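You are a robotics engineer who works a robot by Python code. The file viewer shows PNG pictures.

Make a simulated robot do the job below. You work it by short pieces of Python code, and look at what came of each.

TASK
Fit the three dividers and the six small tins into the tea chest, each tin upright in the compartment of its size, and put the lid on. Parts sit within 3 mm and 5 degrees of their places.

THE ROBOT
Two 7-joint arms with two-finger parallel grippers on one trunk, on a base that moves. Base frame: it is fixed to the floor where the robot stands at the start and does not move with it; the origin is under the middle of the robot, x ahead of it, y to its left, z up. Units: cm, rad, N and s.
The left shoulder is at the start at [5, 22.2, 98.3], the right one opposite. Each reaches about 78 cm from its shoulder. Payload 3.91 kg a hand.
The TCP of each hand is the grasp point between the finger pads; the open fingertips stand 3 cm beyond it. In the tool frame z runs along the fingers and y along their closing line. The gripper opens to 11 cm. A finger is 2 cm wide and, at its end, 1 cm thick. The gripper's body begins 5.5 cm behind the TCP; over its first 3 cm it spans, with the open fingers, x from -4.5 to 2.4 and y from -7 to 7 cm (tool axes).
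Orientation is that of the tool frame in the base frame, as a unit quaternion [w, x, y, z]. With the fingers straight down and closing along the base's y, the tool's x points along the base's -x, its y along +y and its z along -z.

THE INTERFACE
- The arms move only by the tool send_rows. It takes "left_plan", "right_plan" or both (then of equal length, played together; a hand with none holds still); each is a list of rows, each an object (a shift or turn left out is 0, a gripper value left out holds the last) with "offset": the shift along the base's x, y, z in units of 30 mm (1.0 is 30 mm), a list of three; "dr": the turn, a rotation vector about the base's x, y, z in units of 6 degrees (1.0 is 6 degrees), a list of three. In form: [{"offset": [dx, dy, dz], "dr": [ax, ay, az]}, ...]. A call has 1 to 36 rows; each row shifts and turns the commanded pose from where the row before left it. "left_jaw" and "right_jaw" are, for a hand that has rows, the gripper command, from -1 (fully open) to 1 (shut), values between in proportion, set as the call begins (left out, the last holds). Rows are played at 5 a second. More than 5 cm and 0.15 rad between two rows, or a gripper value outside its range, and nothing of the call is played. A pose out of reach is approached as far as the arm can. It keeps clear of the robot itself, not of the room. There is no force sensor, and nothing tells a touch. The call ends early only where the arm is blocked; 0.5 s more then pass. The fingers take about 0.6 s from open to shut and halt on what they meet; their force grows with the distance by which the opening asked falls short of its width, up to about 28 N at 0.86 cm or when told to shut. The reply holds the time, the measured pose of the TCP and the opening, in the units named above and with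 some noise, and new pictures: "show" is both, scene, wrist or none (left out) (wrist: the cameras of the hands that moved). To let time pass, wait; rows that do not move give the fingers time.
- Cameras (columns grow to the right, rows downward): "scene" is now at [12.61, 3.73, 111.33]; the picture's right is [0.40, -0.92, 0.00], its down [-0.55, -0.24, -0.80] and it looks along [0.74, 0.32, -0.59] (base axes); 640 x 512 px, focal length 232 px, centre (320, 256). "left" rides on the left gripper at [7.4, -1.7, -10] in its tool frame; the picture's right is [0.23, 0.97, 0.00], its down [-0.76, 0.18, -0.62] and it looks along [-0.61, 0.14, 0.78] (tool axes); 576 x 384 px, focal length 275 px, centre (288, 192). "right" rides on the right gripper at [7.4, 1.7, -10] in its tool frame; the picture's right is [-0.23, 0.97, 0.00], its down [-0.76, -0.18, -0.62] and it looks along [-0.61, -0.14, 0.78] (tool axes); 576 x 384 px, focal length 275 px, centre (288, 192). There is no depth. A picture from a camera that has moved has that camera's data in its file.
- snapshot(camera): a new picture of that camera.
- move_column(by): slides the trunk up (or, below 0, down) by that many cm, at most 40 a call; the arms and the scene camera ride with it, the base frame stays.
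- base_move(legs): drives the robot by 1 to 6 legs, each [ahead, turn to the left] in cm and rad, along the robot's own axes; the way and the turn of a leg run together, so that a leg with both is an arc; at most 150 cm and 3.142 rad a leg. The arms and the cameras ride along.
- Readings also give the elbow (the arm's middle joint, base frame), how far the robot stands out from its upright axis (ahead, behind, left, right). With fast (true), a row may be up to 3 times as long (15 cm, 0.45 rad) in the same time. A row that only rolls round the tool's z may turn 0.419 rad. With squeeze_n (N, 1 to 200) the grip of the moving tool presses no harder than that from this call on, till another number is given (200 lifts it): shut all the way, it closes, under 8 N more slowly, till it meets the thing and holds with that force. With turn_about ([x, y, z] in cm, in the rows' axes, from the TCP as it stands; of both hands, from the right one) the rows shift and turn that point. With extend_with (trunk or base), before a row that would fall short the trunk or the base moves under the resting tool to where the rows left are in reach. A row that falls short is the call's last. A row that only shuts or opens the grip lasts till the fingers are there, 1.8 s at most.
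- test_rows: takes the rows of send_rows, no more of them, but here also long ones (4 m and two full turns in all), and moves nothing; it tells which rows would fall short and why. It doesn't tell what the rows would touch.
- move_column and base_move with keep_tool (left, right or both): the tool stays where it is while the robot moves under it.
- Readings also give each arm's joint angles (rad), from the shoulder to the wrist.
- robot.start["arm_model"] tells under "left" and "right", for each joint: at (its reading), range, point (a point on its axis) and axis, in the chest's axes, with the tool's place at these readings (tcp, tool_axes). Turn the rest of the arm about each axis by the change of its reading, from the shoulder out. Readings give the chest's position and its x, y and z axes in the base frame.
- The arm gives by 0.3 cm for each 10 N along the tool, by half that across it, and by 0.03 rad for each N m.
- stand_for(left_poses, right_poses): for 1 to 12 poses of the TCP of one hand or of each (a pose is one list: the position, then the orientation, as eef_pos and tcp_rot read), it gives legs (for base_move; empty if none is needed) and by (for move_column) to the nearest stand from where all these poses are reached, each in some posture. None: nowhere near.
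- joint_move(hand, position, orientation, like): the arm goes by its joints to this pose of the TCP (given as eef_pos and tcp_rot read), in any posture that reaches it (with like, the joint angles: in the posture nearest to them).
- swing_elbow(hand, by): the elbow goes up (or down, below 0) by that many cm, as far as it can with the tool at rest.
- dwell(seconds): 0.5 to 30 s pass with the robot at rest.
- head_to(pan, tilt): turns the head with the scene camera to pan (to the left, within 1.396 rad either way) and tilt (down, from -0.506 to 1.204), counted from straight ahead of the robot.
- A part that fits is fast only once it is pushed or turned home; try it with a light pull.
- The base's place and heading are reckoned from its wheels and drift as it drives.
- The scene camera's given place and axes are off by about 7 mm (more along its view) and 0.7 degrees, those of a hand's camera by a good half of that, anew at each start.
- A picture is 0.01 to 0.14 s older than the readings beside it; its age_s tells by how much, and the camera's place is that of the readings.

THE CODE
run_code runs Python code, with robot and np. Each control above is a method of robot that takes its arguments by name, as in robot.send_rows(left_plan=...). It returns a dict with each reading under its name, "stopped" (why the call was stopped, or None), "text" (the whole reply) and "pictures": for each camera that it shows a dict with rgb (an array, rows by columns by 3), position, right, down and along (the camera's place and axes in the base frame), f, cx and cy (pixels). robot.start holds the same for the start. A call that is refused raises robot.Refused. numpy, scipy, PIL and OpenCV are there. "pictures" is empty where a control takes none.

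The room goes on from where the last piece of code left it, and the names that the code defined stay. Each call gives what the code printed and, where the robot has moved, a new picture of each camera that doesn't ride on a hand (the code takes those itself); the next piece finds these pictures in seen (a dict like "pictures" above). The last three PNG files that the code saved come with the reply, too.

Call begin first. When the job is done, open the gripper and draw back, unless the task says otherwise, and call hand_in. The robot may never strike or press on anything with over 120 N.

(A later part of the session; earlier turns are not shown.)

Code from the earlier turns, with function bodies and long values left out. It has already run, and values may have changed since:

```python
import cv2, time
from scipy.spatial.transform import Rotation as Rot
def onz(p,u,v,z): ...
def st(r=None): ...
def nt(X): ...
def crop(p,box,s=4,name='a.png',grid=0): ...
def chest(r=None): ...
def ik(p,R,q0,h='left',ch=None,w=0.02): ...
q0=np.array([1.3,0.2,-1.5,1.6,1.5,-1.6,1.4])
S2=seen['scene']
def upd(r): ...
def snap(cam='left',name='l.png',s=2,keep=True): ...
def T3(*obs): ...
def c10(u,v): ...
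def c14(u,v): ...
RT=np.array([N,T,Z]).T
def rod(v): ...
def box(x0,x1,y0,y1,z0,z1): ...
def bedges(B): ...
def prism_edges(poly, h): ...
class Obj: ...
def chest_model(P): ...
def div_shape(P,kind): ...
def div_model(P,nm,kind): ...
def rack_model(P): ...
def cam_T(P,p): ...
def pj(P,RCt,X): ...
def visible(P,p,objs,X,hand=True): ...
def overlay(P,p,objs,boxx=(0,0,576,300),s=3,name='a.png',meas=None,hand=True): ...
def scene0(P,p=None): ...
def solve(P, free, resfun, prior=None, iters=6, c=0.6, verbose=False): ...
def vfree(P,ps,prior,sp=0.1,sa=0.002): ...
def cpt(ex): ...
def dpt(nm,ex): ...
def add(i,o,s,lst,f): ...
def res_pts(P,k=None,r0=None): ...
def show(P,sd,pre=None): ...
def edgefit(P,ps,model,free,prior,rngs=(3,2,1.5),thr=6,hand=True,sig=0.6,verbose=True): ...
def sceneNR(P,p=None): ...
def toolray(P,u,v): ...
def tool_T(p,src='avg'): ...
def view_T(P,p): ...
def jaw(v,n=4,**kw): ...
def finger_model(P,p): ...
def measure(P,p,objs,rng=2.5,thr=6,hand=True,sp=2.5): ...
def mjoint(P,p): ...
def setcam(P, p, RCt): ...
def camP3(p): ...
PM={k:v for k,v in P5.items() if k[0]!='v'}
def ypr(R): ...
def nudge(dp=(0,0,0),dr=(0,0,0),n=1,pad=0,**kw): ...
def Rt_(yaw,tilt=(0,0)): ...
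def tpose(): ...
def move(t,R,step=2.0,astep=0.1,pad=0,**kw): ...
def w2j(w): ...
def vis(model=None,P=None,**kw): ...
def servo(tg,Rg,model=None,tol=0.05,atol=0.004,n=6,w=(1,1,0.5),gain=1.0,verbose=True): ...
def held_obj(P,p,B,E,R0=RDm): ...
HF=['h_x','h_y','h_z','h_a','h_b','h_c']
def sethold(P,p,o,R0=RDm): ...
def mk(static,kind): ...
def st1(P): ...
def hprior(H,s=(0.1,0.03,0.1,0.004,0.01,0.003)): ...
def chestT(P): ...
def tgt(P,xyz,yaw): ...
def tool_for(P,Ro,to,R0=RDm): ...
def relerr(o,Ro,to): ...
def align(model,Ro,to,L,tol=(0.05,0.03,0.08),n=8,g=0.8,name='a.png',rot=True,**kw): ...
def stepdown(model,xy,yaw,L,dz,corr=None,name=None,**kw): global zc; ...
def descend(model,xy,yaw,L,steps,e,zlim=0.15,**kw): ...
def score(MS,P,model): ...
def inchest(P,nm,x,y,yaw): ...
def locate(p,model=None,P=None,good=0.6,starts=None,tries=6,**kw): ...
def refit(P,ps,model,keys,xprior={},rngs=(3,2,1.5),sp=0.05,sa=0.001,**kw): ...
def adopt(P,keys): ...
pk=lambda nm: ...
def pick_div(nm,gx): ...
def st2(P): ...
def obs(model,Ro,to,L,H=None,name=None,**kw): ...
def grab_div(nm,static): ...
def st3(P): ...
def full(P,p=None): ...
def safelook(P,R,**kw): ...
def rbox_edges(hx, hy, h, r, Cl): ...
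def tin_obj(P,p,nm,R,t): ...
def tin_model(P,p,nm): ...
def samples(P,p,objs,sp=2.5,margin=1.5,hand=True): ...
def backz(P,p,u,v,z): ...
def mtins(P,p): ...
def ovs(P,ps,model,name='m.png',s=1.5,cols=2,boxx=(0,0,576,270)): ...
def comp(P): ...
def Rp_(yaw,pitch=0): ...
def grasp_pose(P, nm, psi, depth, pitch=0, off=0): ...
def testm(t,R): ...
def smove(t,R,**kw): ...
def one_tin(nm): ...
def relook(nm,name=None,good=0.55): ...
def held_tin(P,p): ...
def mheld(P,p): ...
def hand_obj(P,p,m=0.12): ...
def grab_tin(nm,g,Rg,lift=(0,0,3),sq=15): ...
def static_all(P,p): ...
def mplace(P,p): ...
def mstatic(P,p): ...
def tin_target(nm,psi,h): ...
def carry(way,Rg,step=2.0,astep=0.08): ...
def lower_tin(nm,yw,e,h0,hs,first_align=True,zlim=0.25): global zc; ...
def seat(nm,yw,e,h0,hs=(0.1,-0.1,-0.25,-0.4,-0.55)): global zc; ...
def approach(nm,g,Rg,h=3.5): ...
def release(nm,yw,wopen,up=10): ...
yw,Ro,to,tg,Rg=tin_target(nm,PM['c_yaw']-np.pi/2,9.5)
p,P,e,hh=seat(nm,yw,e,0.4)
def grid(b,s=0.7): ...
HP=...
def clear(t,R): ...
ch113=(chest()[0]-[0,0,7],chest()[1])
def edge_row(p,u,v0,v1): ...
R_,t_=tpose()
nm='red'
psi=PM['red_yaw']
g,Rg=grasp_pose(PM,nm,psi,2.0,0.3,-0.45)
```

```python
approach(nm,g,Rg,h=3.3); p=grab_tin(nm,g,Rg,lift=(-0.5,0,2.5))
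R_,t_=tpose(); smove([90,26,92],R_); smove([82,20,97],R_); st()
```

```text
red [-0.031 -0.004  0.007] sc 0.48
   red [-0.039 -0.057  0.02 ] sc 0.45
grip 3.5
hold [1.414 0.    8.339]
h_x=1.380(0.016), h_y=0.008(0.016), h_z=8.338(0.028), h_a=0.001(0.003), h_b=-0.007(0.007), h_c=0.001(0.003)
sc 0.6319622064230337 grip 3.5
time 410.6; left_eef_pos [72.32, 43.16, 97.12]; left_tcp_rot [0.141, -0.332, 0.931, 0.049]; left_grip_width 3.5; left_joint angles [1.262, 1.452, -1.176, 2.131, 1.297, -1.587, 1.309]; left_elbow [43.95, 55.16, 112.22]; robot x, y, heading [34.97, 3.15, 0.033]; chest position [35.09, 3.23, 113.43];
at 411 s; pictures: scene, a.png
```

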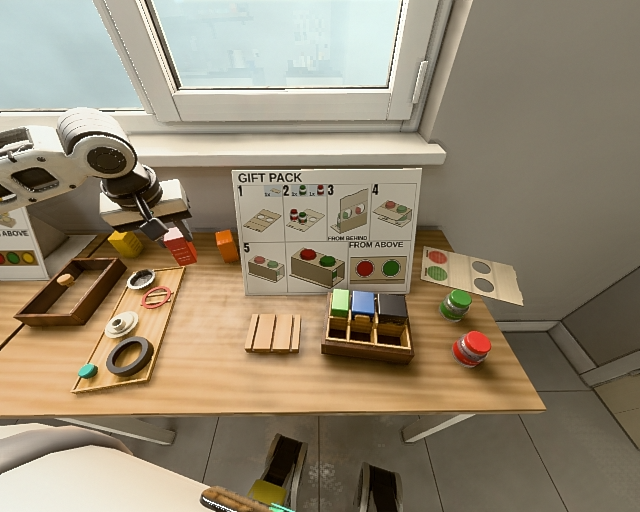

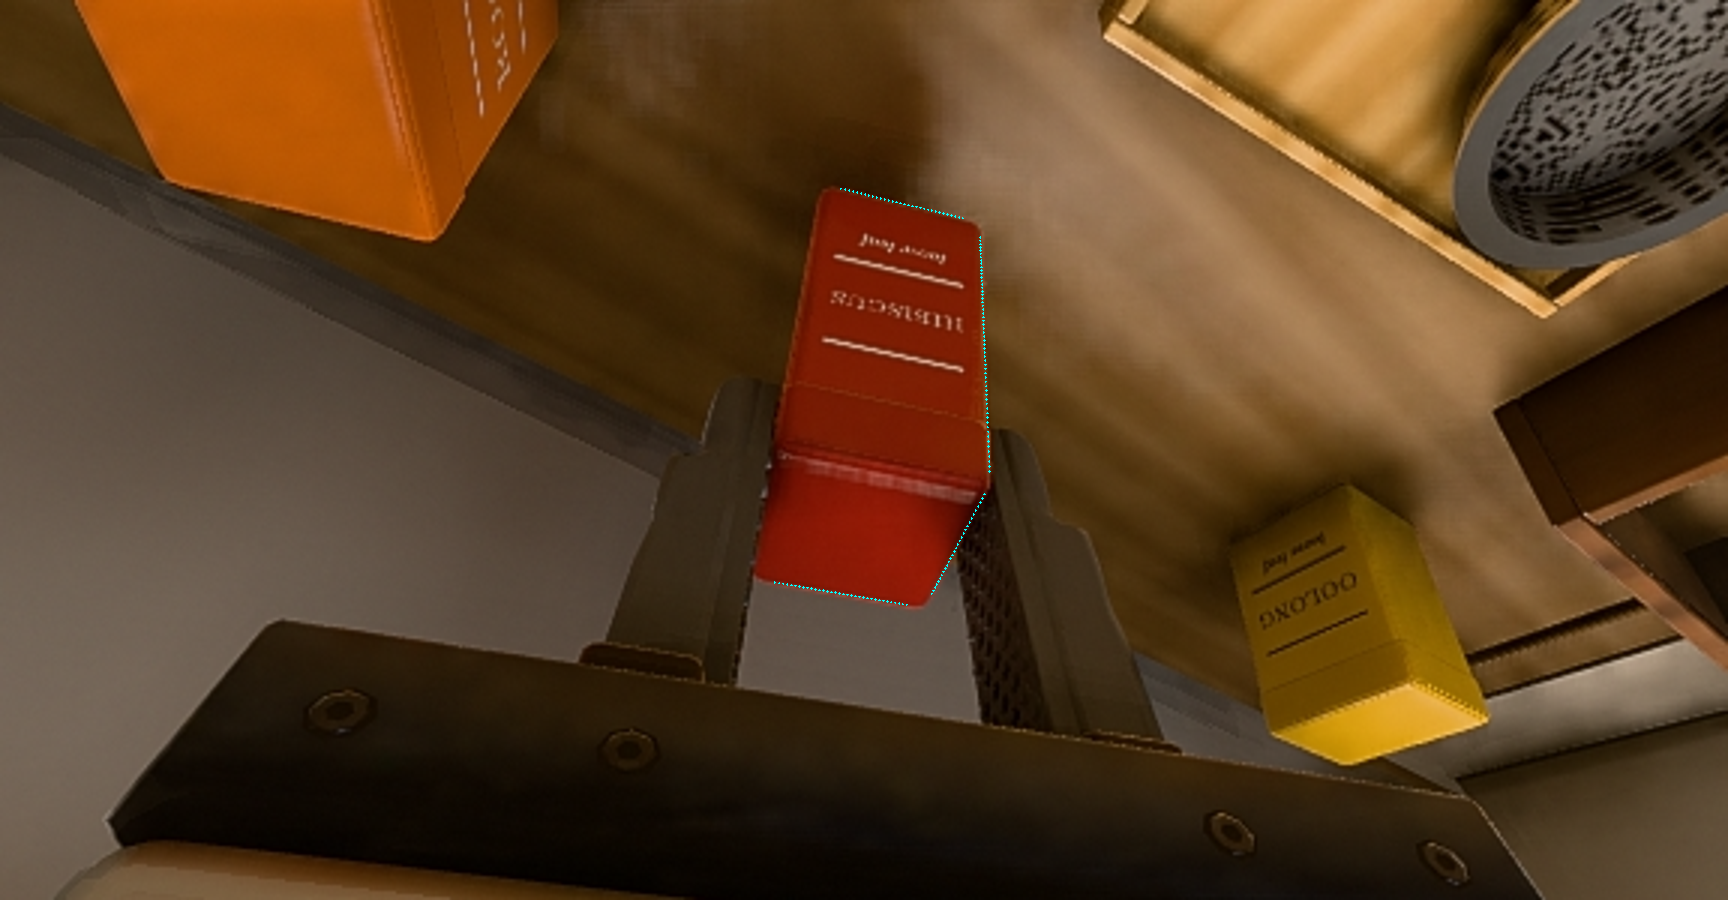

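```python
yw,Ro,to,tg,Rg=tin_target(nm,PM['c_yaw'],9.5); print(tg,ypr(Rg))
carry([np.array(w_) for w_ in [(78,4,97),(73,-10,97),(tg[0],tg[1],97)]],Rg)
smove(tg,Rg,pad=2)
p,P,e,er=obs(mplace,Ro,to,2.0,name='b.png',good=0.5)
```

```text
[ 68.322 -12.079  94.964] [-0.041 -0.288 -0.144]
time 416.2; left_eef_pos [68.7, 8.22, 97.09]; left_tcp_rot [0.148, -0.077, 0.986, 0.013]; left_grip_width 3.5; left_joint angles [1.553, 0.387, -1.499, 2.204, 1.318, -1.737, 1.909]; left_elbow [67.71, 35.82, 113.22]; robot x, y, heading [34.97, 3.15, 0.033]; chest position [35.15, 3.24, 113.79]; 
  err [0.073 0.104 0.003] mrad [ 0.2  8.6 -5.7] ends y: 0.115 0.092 hold [-0.006 -0.012 -0.015 -0.     0.006 -0.   ] dv [-0.023 -0.002 -0.089] sc 0.53
at 417 s; pictures: scene, b.png
```

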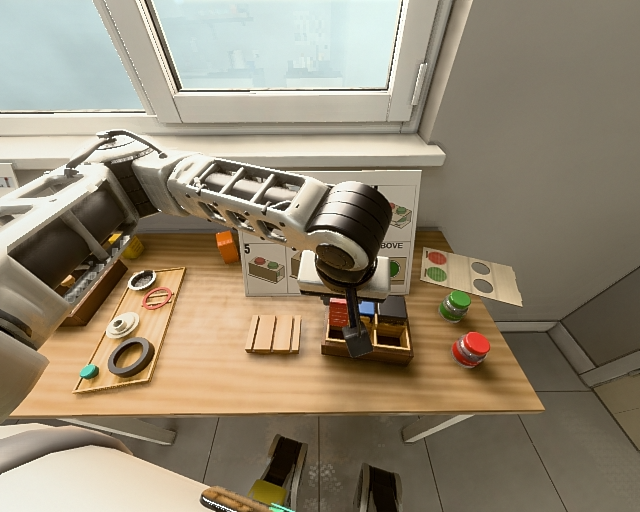

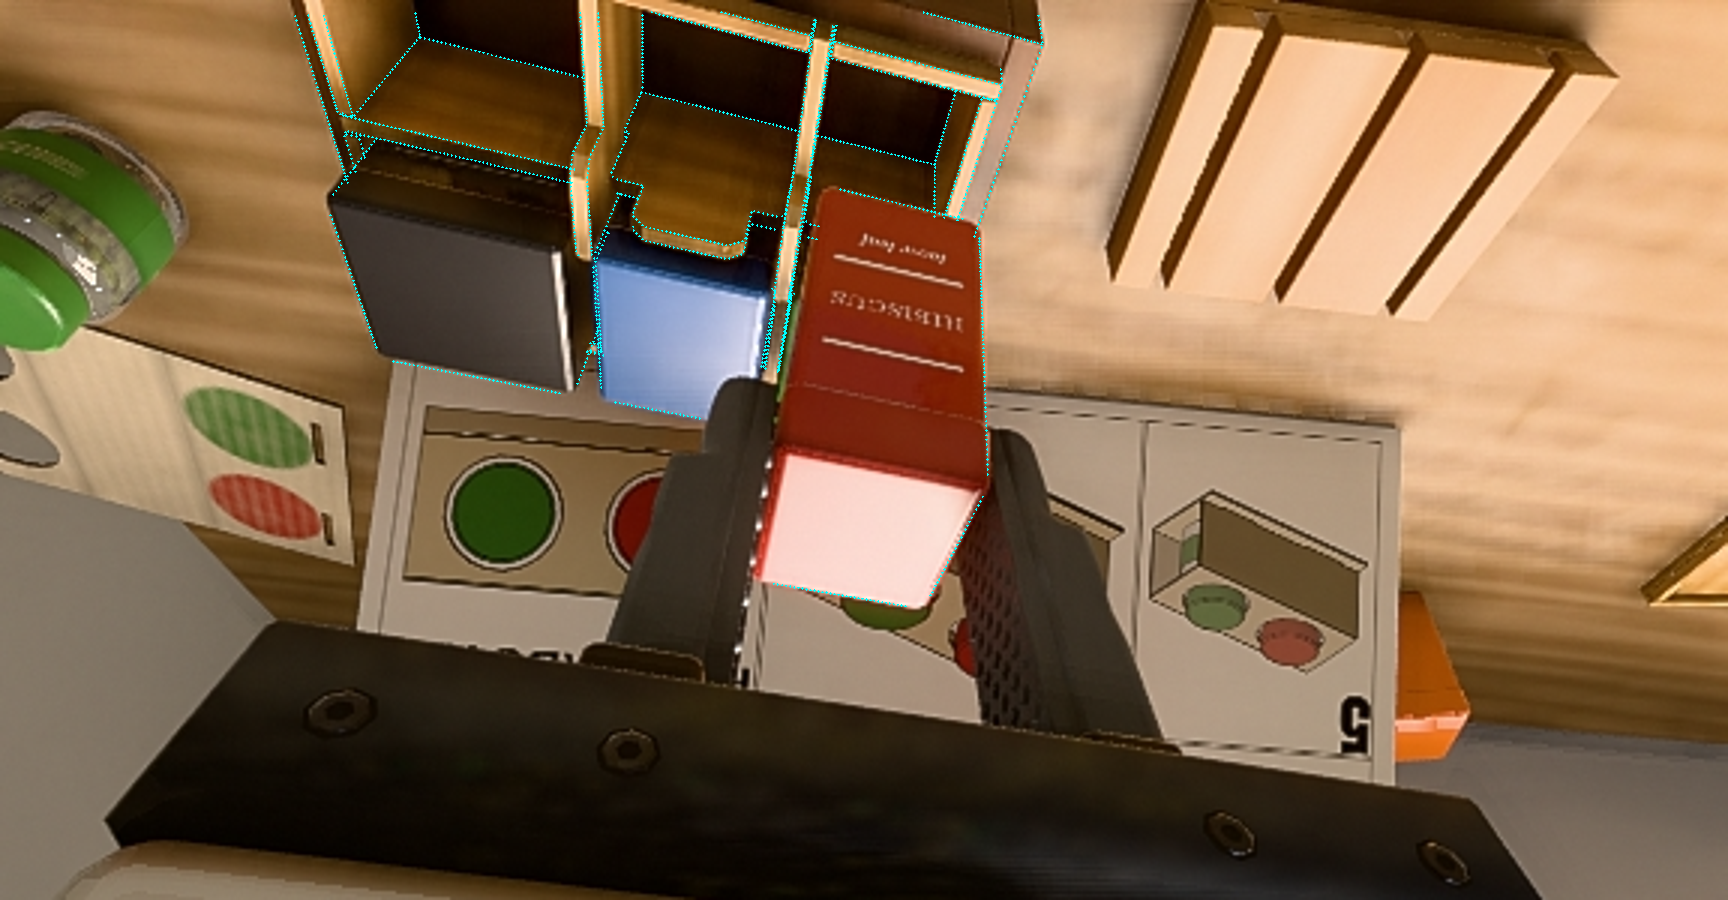

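```python
adopt(P,HF)
nudge((0,0,0),Ro@(-er*0.8),pad=1); p,P,e,er=obs(mplace,Ro,to,2.0,good=0.5)
p,P,e,er=lower_tin(nm,yw,e,9.5,[7.9,7.0,6.4,5.8,5.1,4.5,3.8,2.8,1.8,0.9,0.4])
```

```text
err [ 0.089  0.068 -0.017] mrad [-5.1  8.1  1.2] ends y: 0.066 0.071 hold [ 0.017 -0.005 -0.009 -0.     0.005 -0.   ] dv [-0.052 -0.004 -0.016] sc 0.53
h 7.90  err [ 0.103  0.026 -0.008] mrad [-5.3  7.5  1.3] ends y: 0.026 0.026 hold [ 0.018 -0.006 -0.011 -0.     0.004 -0.   ] dv [-0.003  0.059 -0.102] sc 0.51
  err [ 0.029  0.027 -0.039] mrad [-4.2  0.1  0.9] ends y: 0.027 0.027 hold [ 0.018 -0.006 -0.011 -0.     0.005 -0.   ] dv [-0.058  0.059 -0.064] sc 0.54
h 7.00  err [0.049 0.041 0.046] mrad [-5.2 -3.7  1. ] ends y: 0.039 0.044 hold [-0.     0.003 -0.005  0.     0.001 -0.   ] dv [-0.023 -0.028 -0.01 ] sc 0.50
h 6.40  err [ 0.04  -0.018 -0.02 ] mrad [-4.5 -0.5  1.1] ends y: -0.021 -0.015 hold [ 0.024 -0.002 -0.014  0.     0.004 -0.   ] dv [-0.009  0.004 -0.025] sc 0.55
h 5.80  err [-0.061 -0.026  0.046] mrad [-5.1 -0.   1.2] ends y: -0.029 -0.023 hold [ 0.023 -0.003 -0.014  0.     0.005 -0.   ] dv [-0.019  0.07  -0.053] sc 0.55
h 5.10  err [ 0.01  -0.038  0.035] mrad [-5.9 -0.3  1.3] ends y: -0.042 -0.035 hold [ 0.021 -0.003 -0.013 -0.     0.004 -0.   ] dv [-0.081  0.059  0.017] sc 0.52
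h 4.50  err [0.001 0.032 0.017] mrad [-5.6  0.4  0.3] ends y: 0.031 0.032 hold [ 0.025 -0.002 -0.015  0.     0.005 -0.   ] dv [-0.061  0.062  0.025] sc 0.46
h 3.80  err [0.041 0.034 0.011] mrad [-7.  -3.8  0.1] ends y: 0.034 0.034 hold [-0.01   0.004 -0.001  0.     0.    -0.   ] dv [-0.023  0.019  0.081] sc 0.43
h 2.80  err [ 0.074  0.021 -0.012] mrad [-6.6 -4.1 -1.6] ends y: 0.025 0.017 hold [-0.002  0.002  0.001  0.    -0.    -0.   ] dv [-0.006 -0.001 -0.012] sc 0.40
h 1.80  err [ 0.077  0.022 -0.037] mrad [-7.1 -5.6 -0.6] ends y: 0.023 0.020 hold [ 0.002  0.003  0.     0.    -0.    -0.   ] dv [-0.034  0.01  -0.036] sc 0.40
h 0.90  err [-0.05  -0.117  0.023] mrad [-8.9 -4.7 -1.3] ends y: -0.113 -0.120 hold [ 0.017  0.008  0.     0.001 -0.001 -0.   ] dv [-0.053 -0.001 -0.027] sc 0.45
h 0.40  err [-0.049  0.039 -0.023] mrad [-7.1 -4.8 -0.5] ends y: 0.040 0.038 hold [-0.007  0.007 -0.002  0.    -0.    -0.   ] dv [-0.012  0.047 -0.019] sc 0.39
at 427 s; pictures: scene, a.png
```

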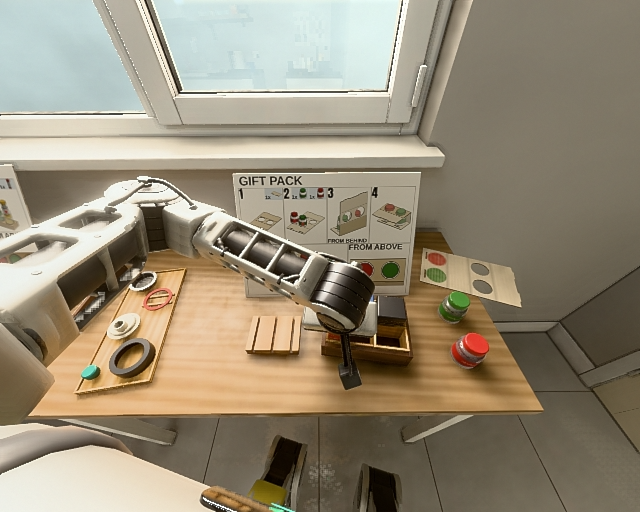

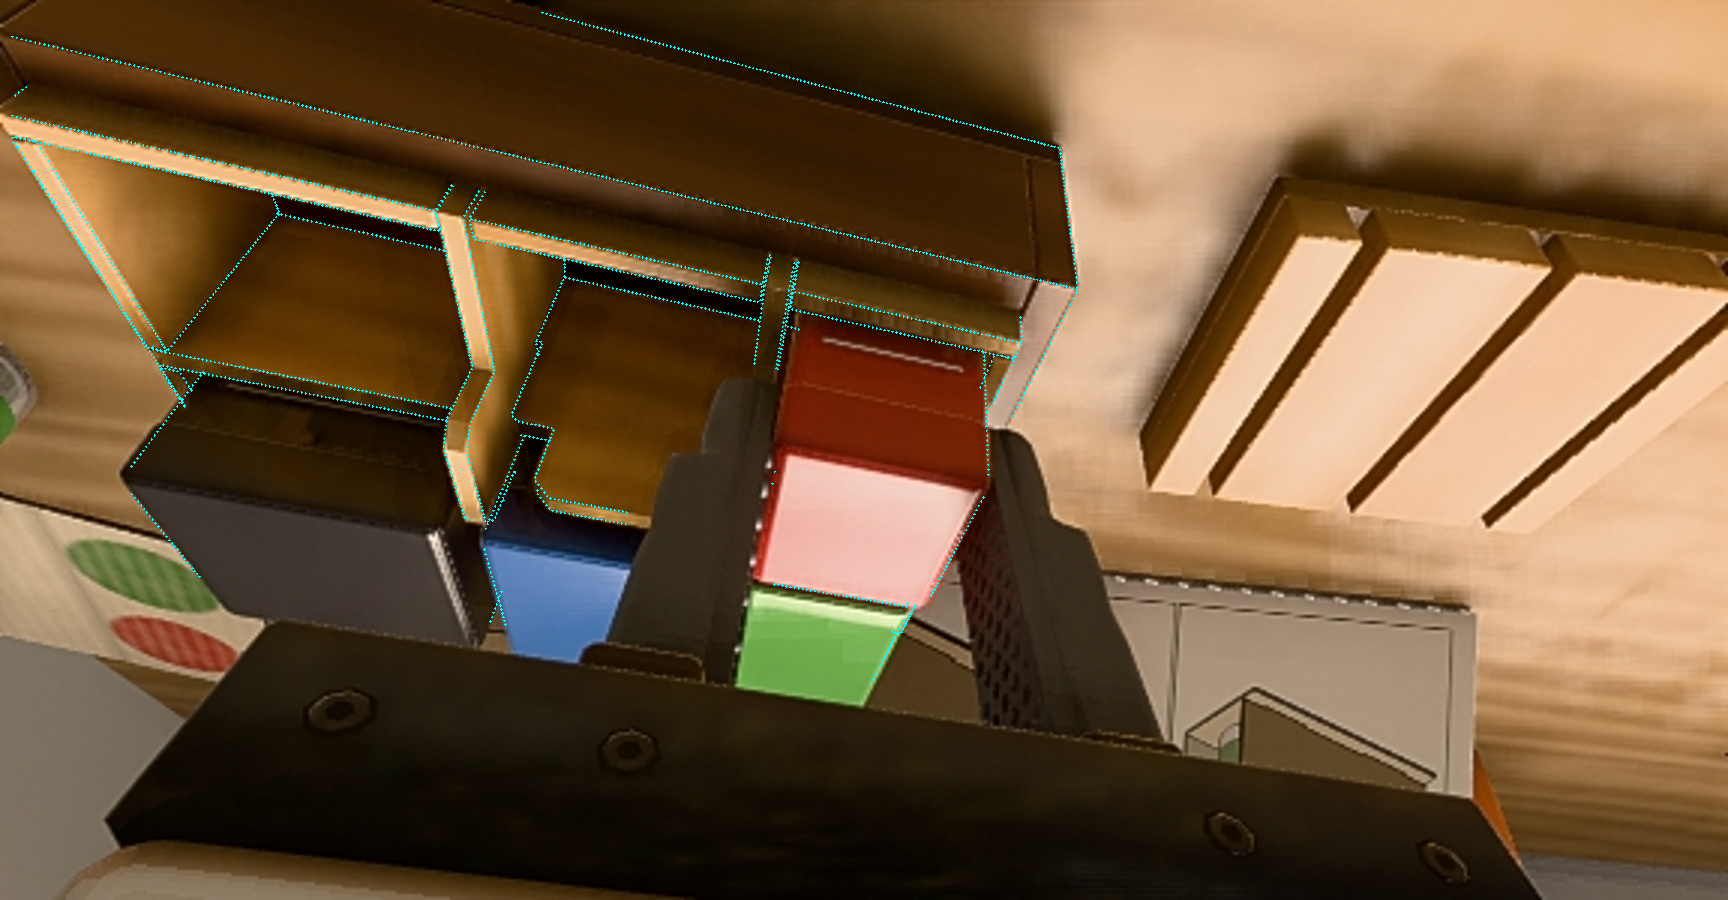

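```python
p,P,e,hh=seat(nm,yw,e,0.4)
assert hh<0.15
nudge((0,0,0.15),pad=1); release(nm,yw,4.7)
nm='orange'; psi=PM['orange_yaw']-np.pi/2; g,Rg=grasp_pose(PM,nm,psi,1.9,0.4,-0.45); print(g,psi,clear(g,Rg),clear(g+[0,0,3.3],Rg),clear(g+[-5,3,7],Rg))
jaw(w2j(7.8),n=2)
way=[np.array([74,-6,96.]),np.array([78,8,96.]),np.array([83,22,95.]),g+[-5,3,7]]
R0_,t0_=tpose(); L=np.cumsum([0]+[np.linalg.norm(b-a) for a,b in zip([t0_]+way[:-1],way)]); rv=cv2.Rodrigues(Rg@R0_.T)[0].ravel()
for a,b,s0,s1 in zip([t0_]+way[:-1],way,L[:-1]/L[-1],L[1:]/L[-1]): print(np.min([clear(a+(b-a)*u,rod(rv*(s0+(s1-s0)*u))@R0_) for u in np.linspace(0,1,8)],0))
```

```text
err [ 0.018 -0.023 -0.007] mrad [-6.  -4.5 -2.8] ends y: -0.016 -0.031 hold [-0.01   0.002 -0.001  0.     0.     0.   ] dv [-0.047  0.039  0.038] sc 0.41
   height 0.093
  err [ 0.008 -0.045  0.098] mrad [-7.6 -5.6 -0.7] ends y: -0.043 -0.047 hold [-0.009  0.006 -0.003  0.    -0.     0.   ] dv [ 0.081  0.05  -0.074] sc 0.41
   height -0.002
  err [ 0.007 -0.04   0.246] mrad [-10.4  -7.4   0. ] ends y: -0.040 -0.040 hold [-0.009  0.005 -0.003  0.    -0.     0.   ] dv [ 0.079  0.048 -0.076] sc 0.41
   height -0.004
open 4.75
placed (array([ 0.045, -0.02 , -0.022]), array([0.   , 0.   , 0.001])) sc 0.42
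[95.69  19.412 84.417] -1.195411132898157 [ 4.4  3.   4.7 27.1] [ 4.4  2.5  5.  27.3] [ 9.4  7.1  8.5 26.2]
[28.6 26.3 12.3 64.1]
[23.1 20.8  7.6 48.5]
[17.2 14.9  7.3 31.7]
[ 9.4  7.1  8.5 26.2]
at 434 s; pictures: scene, b.png
```

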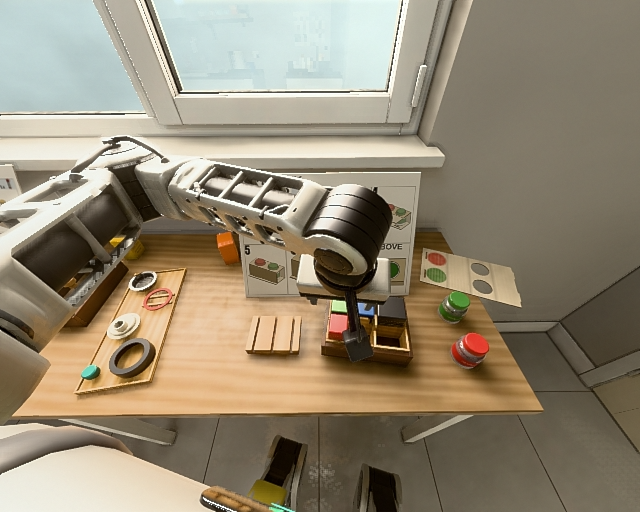

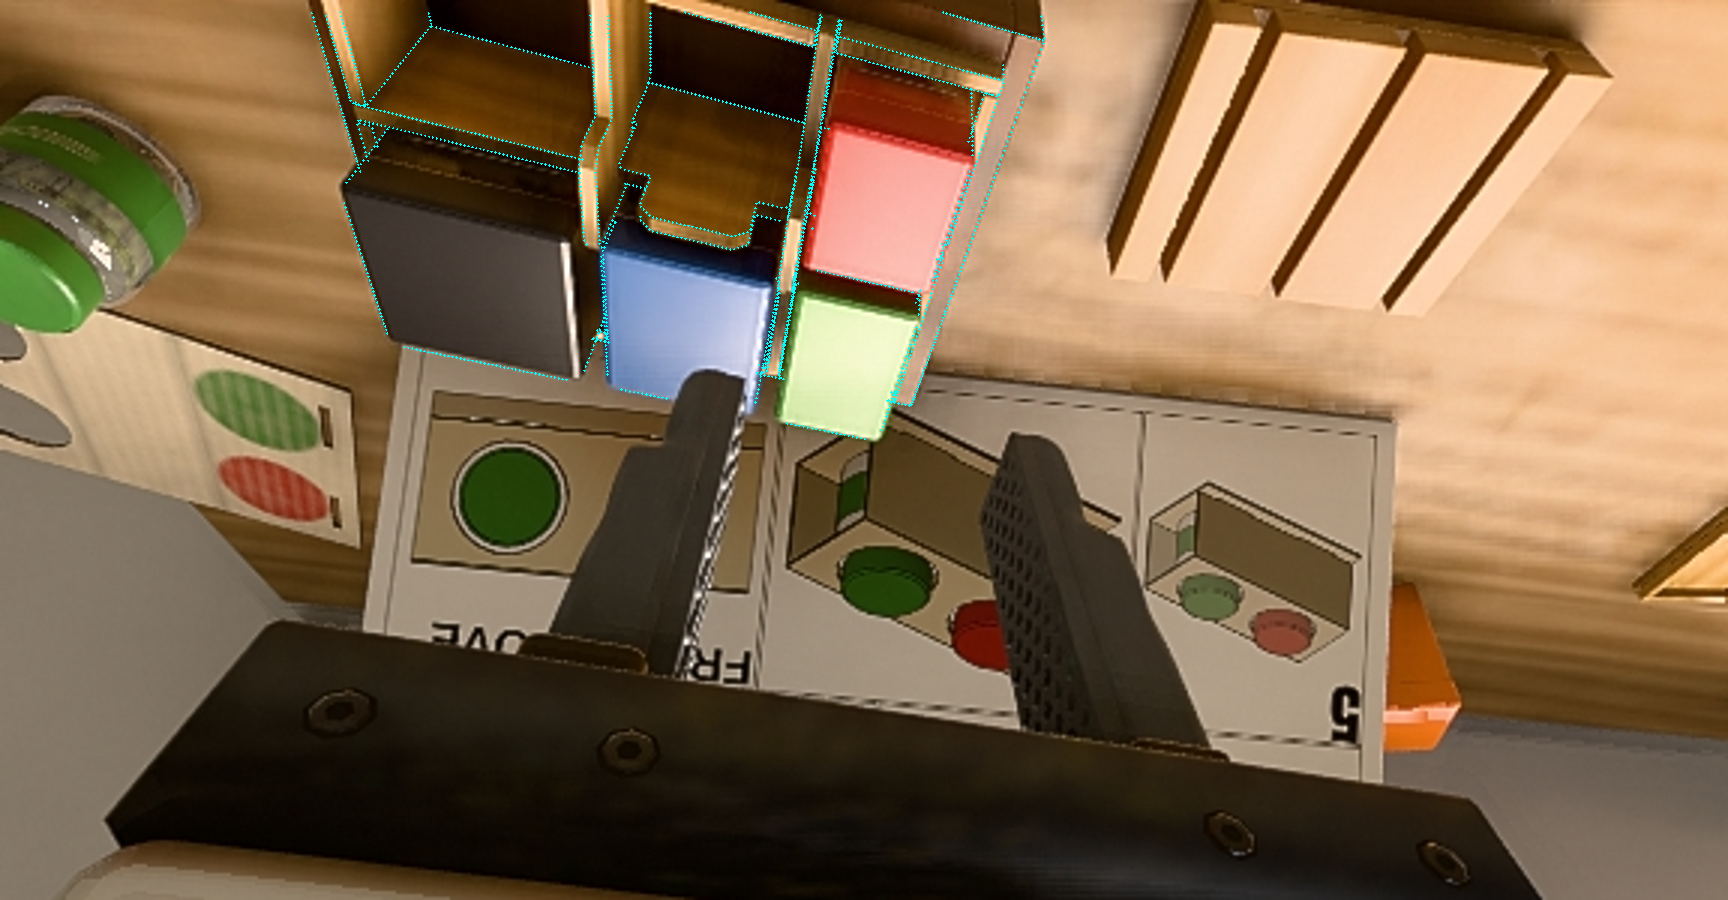

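```python
carry(way,Rg); upd(robot.dwell(seconds=0.5)); p,P=relook(nm,'a.png'); st()
```

```text
time 440.9; left_eef_pos [80.35, 47.92, 91.46]; left_tcp_rot [0.183, 0.423, 0.883, -0.086]; left_grip_width 7.85; left_joint angles [1.297, 1.347, -1.389, 1.482, 1.822, -1.199, -0.866]; left_elbow [47.0, 54.25, 111.78]; robot x, y, heading [34.97, 3.15, 0.033]; chest position [35.21, 3.21, 113.54]; 
   orange [-0.009  0.06  -0.007] sc 0.66
time 441.4; left_eef_pos [80.32, 47.93, 91.45]; left_tcp_rot [0.184, 0.422, 0.884, -0.084]; left_grip_width 7.85; left_joint angles [1.297, 1.349, -1.389, 1.485, 1.82, -1.197, -0.862]; left_elbow [46.91, 54.68, 111.63]; robot x, y, heading [34.97, 3.15, 0.033]; chest position [35.22, 3.21, 113.54];
at 441 s; pictures: scene, a.png
```

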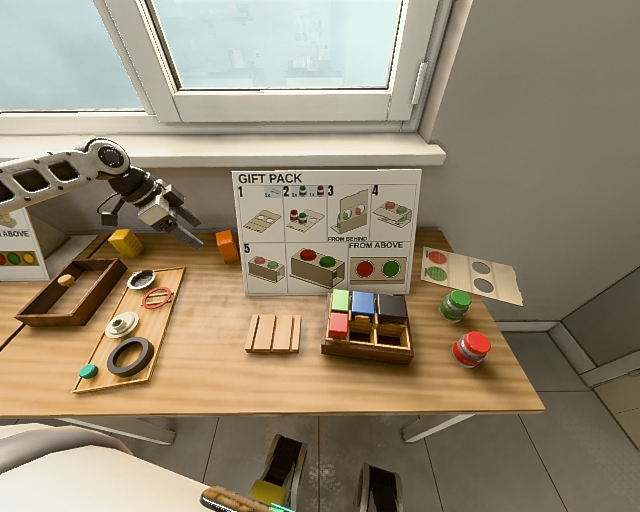

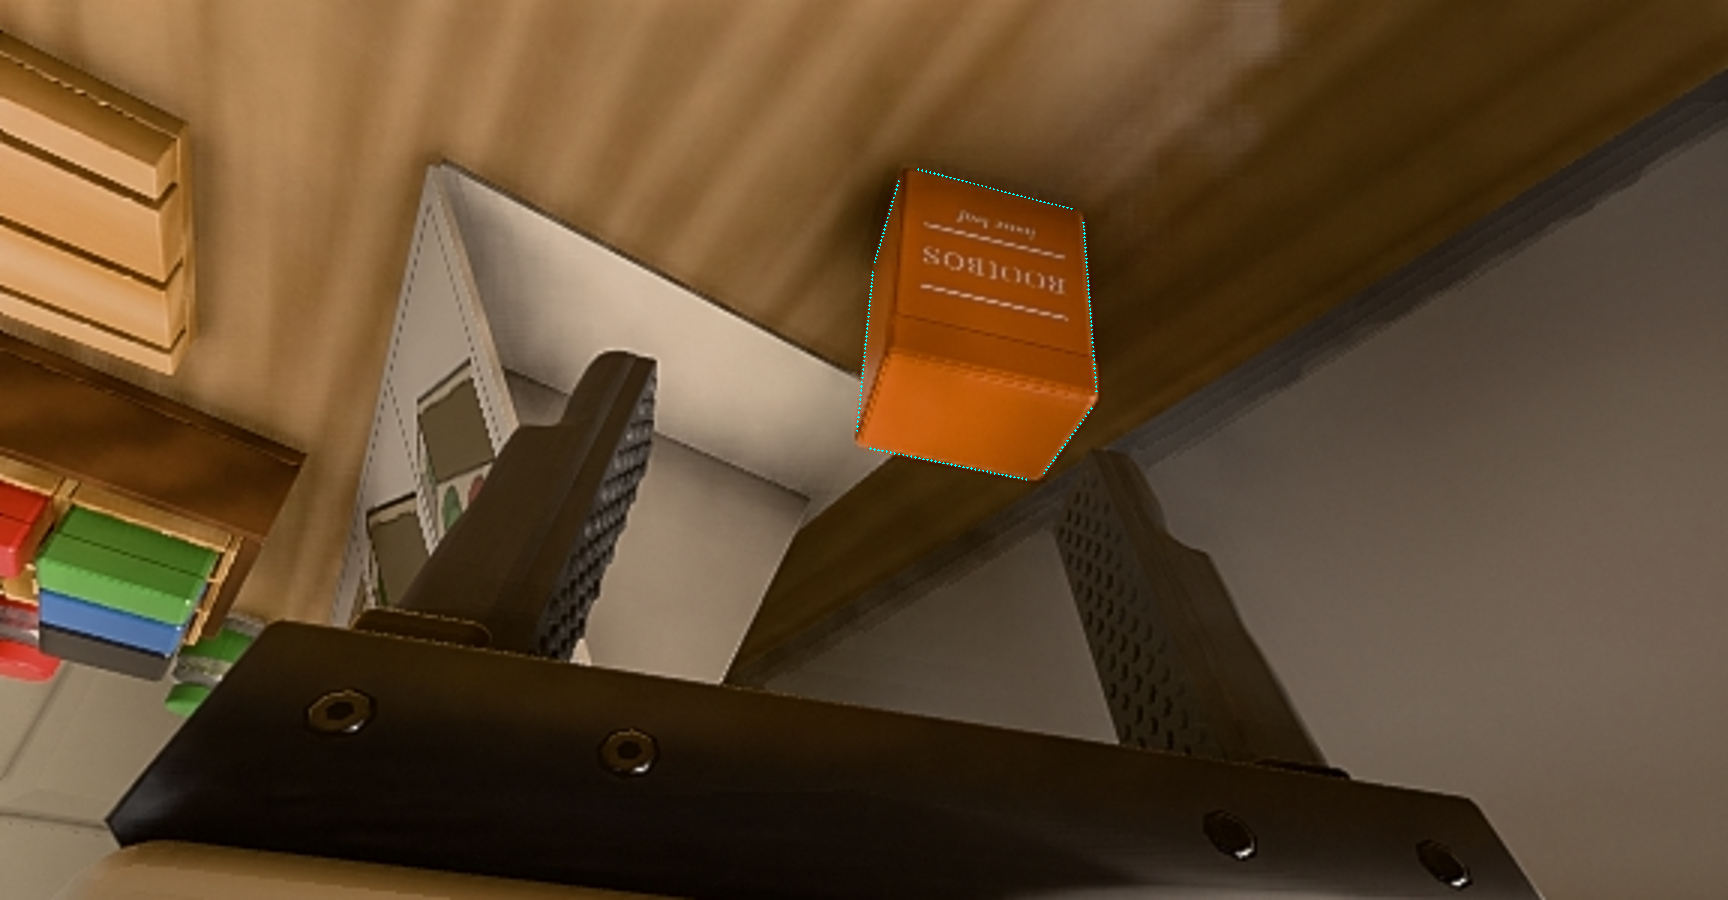

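```python
approach(nm,g,Rg,h=3.2); p=grab_tin(nm,g,Rg,lift=(-0.8,0.3,2.3))
R_,t_=tpose(); smove([89,23,91],R_); smove([81,21,97],R_); st()
```

```text
orange [-0.06   0.157 -0.005] sc 0.57
   orange [-0.058  0.    -0.005] sc 0.56
grip 5.75
hold [1.889 0.    8.275]
h_x=1.866(0.011), h_y=-0.008(0.009), h_z=8.265(0.013), h_a=-0.001(0.002), h_b=-0.011(0.005), h_c=-0.000(0.002)
sc 0.7401417157501579 grip 5.75
time 450.6; left_eef_pos [71.29, 43.98, 97.02]; left_tcp_rot [0.177, 0.427, 0.883, -0.086]; left_grip_width 5.75; left_joint angles [1.37, 1.639, -1.339, 1.943, 1.834, -1.278, -0.661]; left_elbow [38.25, 55.39, 114.1]; robot x, y, heading [34.97, 3.15, 0.033]; chest position [35.27, 3.31, 113.28];
at 451 s; pictures: scene, a.png
```

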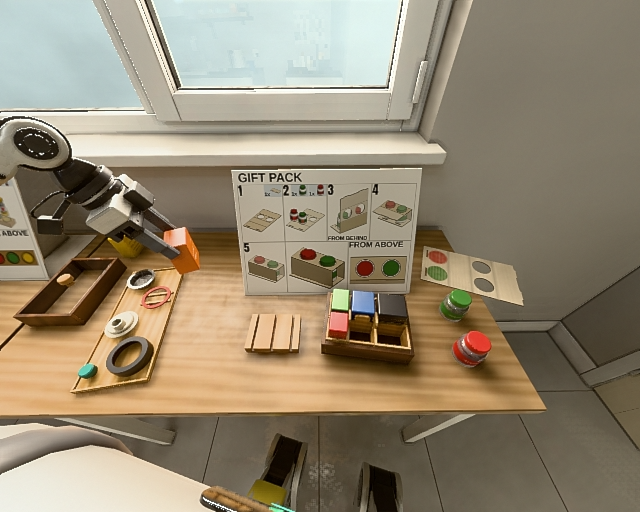

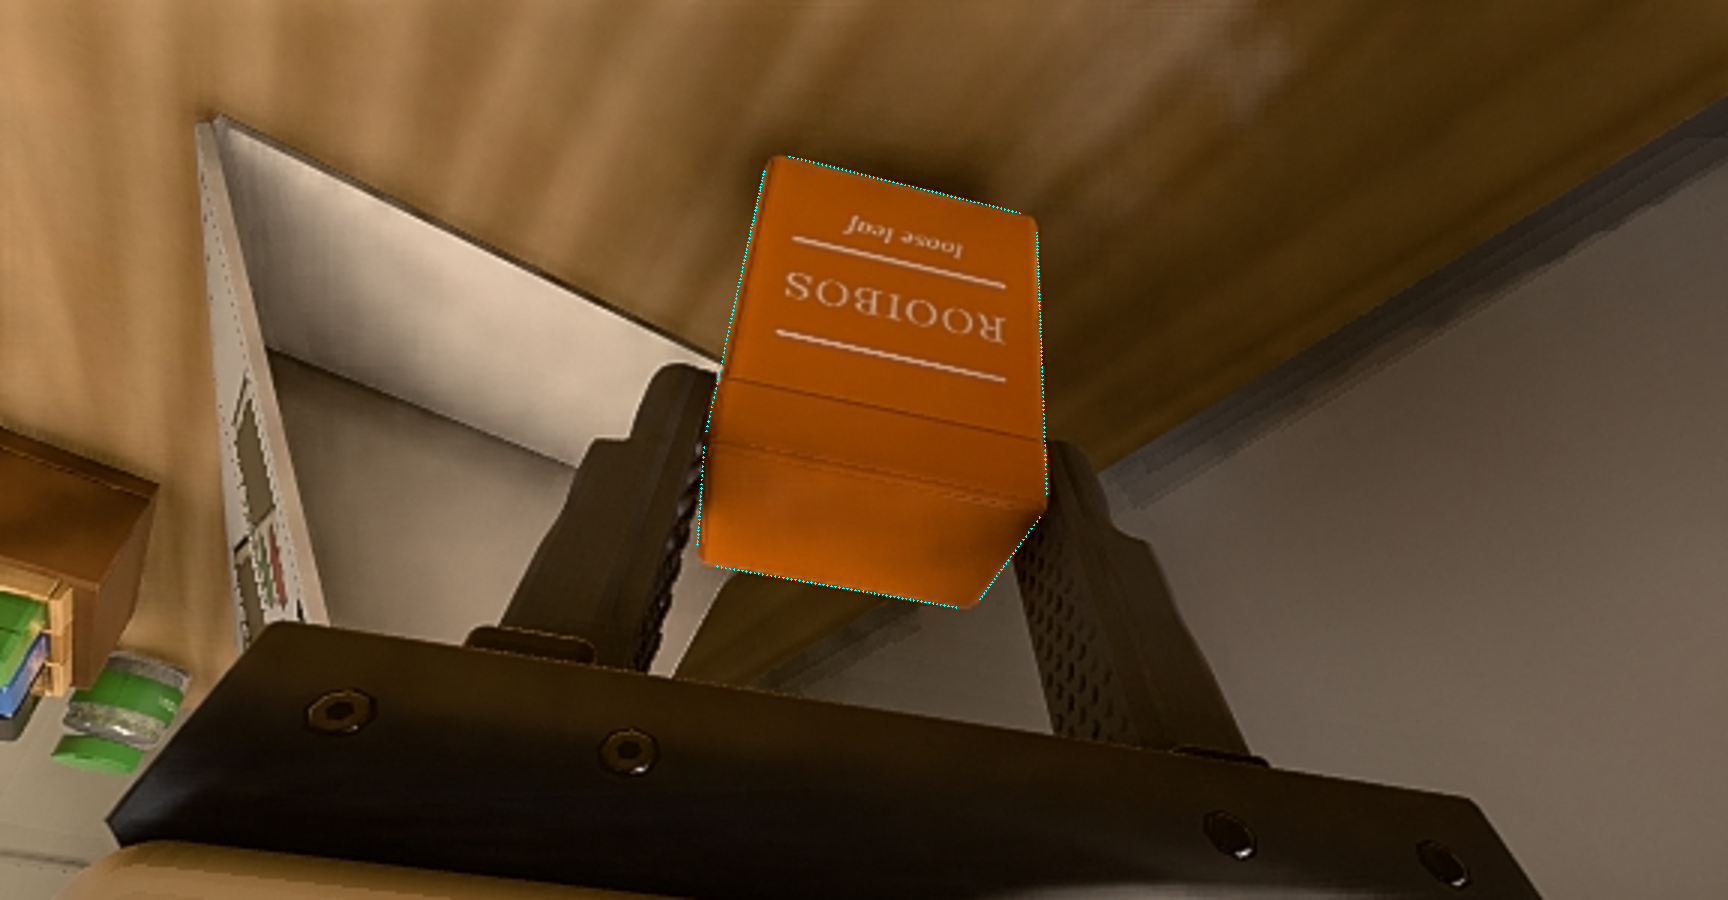

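```python
yw,Ro,to,tg,Rg=tin_target(nm,PM['c_yaw'],9.5); print(tg,ypr(Rg))
for h in(0,-9.5): print(ik(RT@(tg+[0,0,h]),Rot.from_matrix(RT@Rg),q0))
carry([np.array(w_) for w_ in [(77,4,97),(73,-10,97),(tg[0],tg[1],97)]],Rg)
print(testm(tg-[0,0,9.8],Rg))
smove(tg,Rg,pad=2)
p,P,e,er=obs(mplace,Ro,to,2.0,name='b.png',good=0.5)
```

```text
[ 66.493 -22.493  94.94 ] [-0.057 -0.381 -0.145]
(array([ 1.67 ,  0.008, -1.67 ,  1.906,  1.284, -1.612,  2.023]), np.float64(7.709146701075517e-05), np.float64(0.3948754271938135))
(array([ 1.469, -0.012, -1.834,  1.844,  1.05 , -1.521,  2.057]), np.float64(9.652848362353439e-06), np.float64(0.3889606548442275))
time 457.2; left_eef_pos [69.99, -1.96, 96.94]; left_tcp_rot [0.191, -0.077, 0.978, 0.011]; left_grip_width 5.75; left_joint angles [1.627, 0.021, -1.555, 1.915, 1.276, -1.726, 1.991]; left_elbow [69.4, 25.29, 114.39]; robot x, y, heading [34.97, 3.15, 0.033]; chest position [35.22, 3.29, 112.97]; 
every row is in reach
  err [-0.135 -0.006  0.039] mrad [ 0.1 -1.8  4.3] ends y: -0.014 0.003 hold [ 0.015 -0.004 -0.015 -0.    -0.001 -0.001] dv [-0.014  0.059  0.003] sc 0.54
at 458 s; pictures: scene, b.png
```

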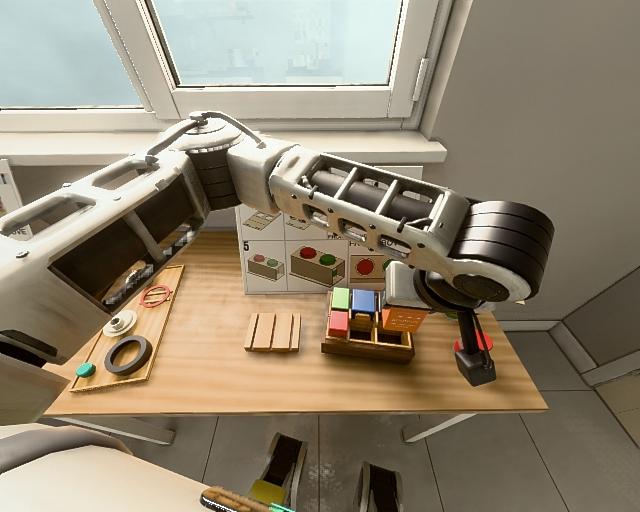

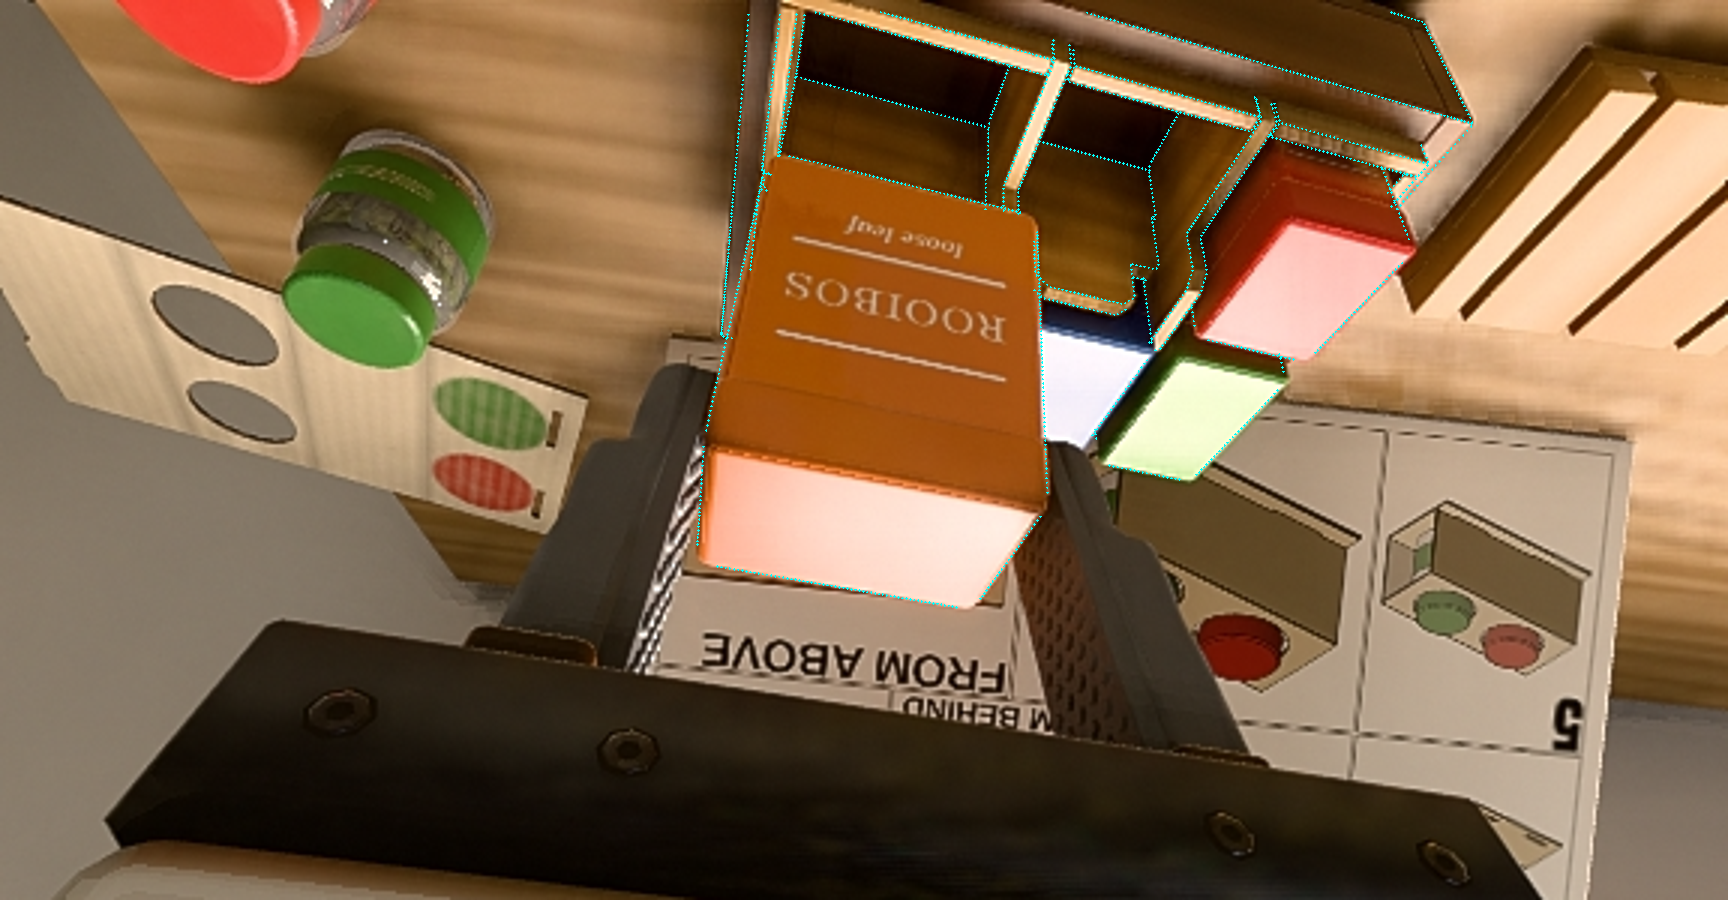

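```python
p,P,e,er=lower_tin(nm,yw,e,9.5,[7.9,7.0,6.4,5.8,5.1,4.5,3.8,2.8,1.8,0.9,0.4])
```

```text
h 7.90  err [-0.128 -0.065 -0.005] mrad [ 0.  -1.   3.4] ends y: -0.065 -0.065 hold [ 0.01  -0.003 -0.012 -0.001 -0.001 -0.   ] dv [-0.051  0.079  0.039] sc 0.52
  err [ 0.069 -0.029 -0.035] mrad [ 0.  -1.2  3.2] ends y: -0.029 -0.029 hold [ 0.011 -0.001 -0.013 -0.001 -0.001 -0.   ] dv [-0.035  0.036 -0.011] sc 0.51
  err [-0.028 -0.041  0.035] mrad [ 0.1 -2.3  4.5] ends y: -0.041 -0.041 hold [ 0.01  -0.    -0.013 -0.001 -0.002 -0.   ] dv [-0.008  0.003  0.015] sc 0.51
h 7.00  err [ 0.005 -0.038  0.003] mrad [-1.6 -1.7  4.1] ends y: -0.049 -0.027 hold [ 0.011  0.    -0.019 -0.001 -0.003 -0.001] dv [ 0.045  0.039 -0.021] sc 0.49
h 6.40  err [ 0.003 -0.089  0.068] mrad [-1.8 -1.7  5.3] ends y: -0.103 -0.075 hold [ 0.01   0.    -0.018 -0.001 -0.003 -0.001] dv [-0.036  0.038 -0.055] sc 0.47
h 5.80  err [-0.007  0.02  -0.103] mrad [-1.2 -1.5  5.5] ends y: 0.005 0.034 hold [ 0.013 -0.001 -0.018 -0.001 -0.002 -0.   ] dv [ 0.049  0.045 -0.024] sc 0.42
h 5.10  err [-0.011  0.1    0.002] mrad [-1.2 -0.9  5.3] ends y: 0.086 0.114 hold [ 0.014  0.002 -0.018 -0.    -0.002 -0.   ] dv [ 0.02  -0.007 -0.037] sc 0.45
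h 4.50  err [-0.008  0.111 -0.011] mrad [-0.9 -3.1  1.2] ends y: 0.108 0.114 hold [ 0.007  0.001 -0.013 -0.    -0.003 -0.   ] dv [-0.019  0.077 -0.09 ] sc 0.45
h 3.80  err [-0.002 -0.011 -0.017] mrad [-2.7 -3.   1.9] ends y: -0.015 -0.006 hold [ 0.01  -0.003 -0.015 -0.001 -0.003 -0.   ] dv [-0.056  0.075 -0.067] sc 0.41
h 2.80  err [-0.005  0.057 -0.015] mrad [-1.2 -2.8  3.5] ends y: 0.048 0.066 hold [ 0.006 -0.    -0.01  -0.    -0.002 -0.   ] dv [-0.06   0.045 -0.004] sc 0.39
h 1.80  err [ 0.021 -0.066  0.085] mrad [-2.9 -1.9  2.8] ends y: -0.073 -0.058 hold [ 0.006  0.001 -0.011 -0.    -0.002 -0.   ] dv [-0.067 -0.013  0.004] sc 0.38
h 0.90  err [ 0.064 -0.033 -0.025] mrad [-1.9 -3.   2.5] ends y: -0.040 -0.027 hold [ 0.001  0.    -0.006  0.    -0.002 -0.   ] dv [-0.094  0.115 -0.019] sc 0.38
h 0.40  err [ 0.007 -0.015 -0.047] mrad [-0.8 -0.7  0.6] ends y: -0.017 -0.014 hold [ 0.006 -0.007 -0.003 -0.    -0.001 -0.   ] dv [-0.019  0.06  -0.091] sc 0.38
at 468 s; pictures: scene, a.png
```

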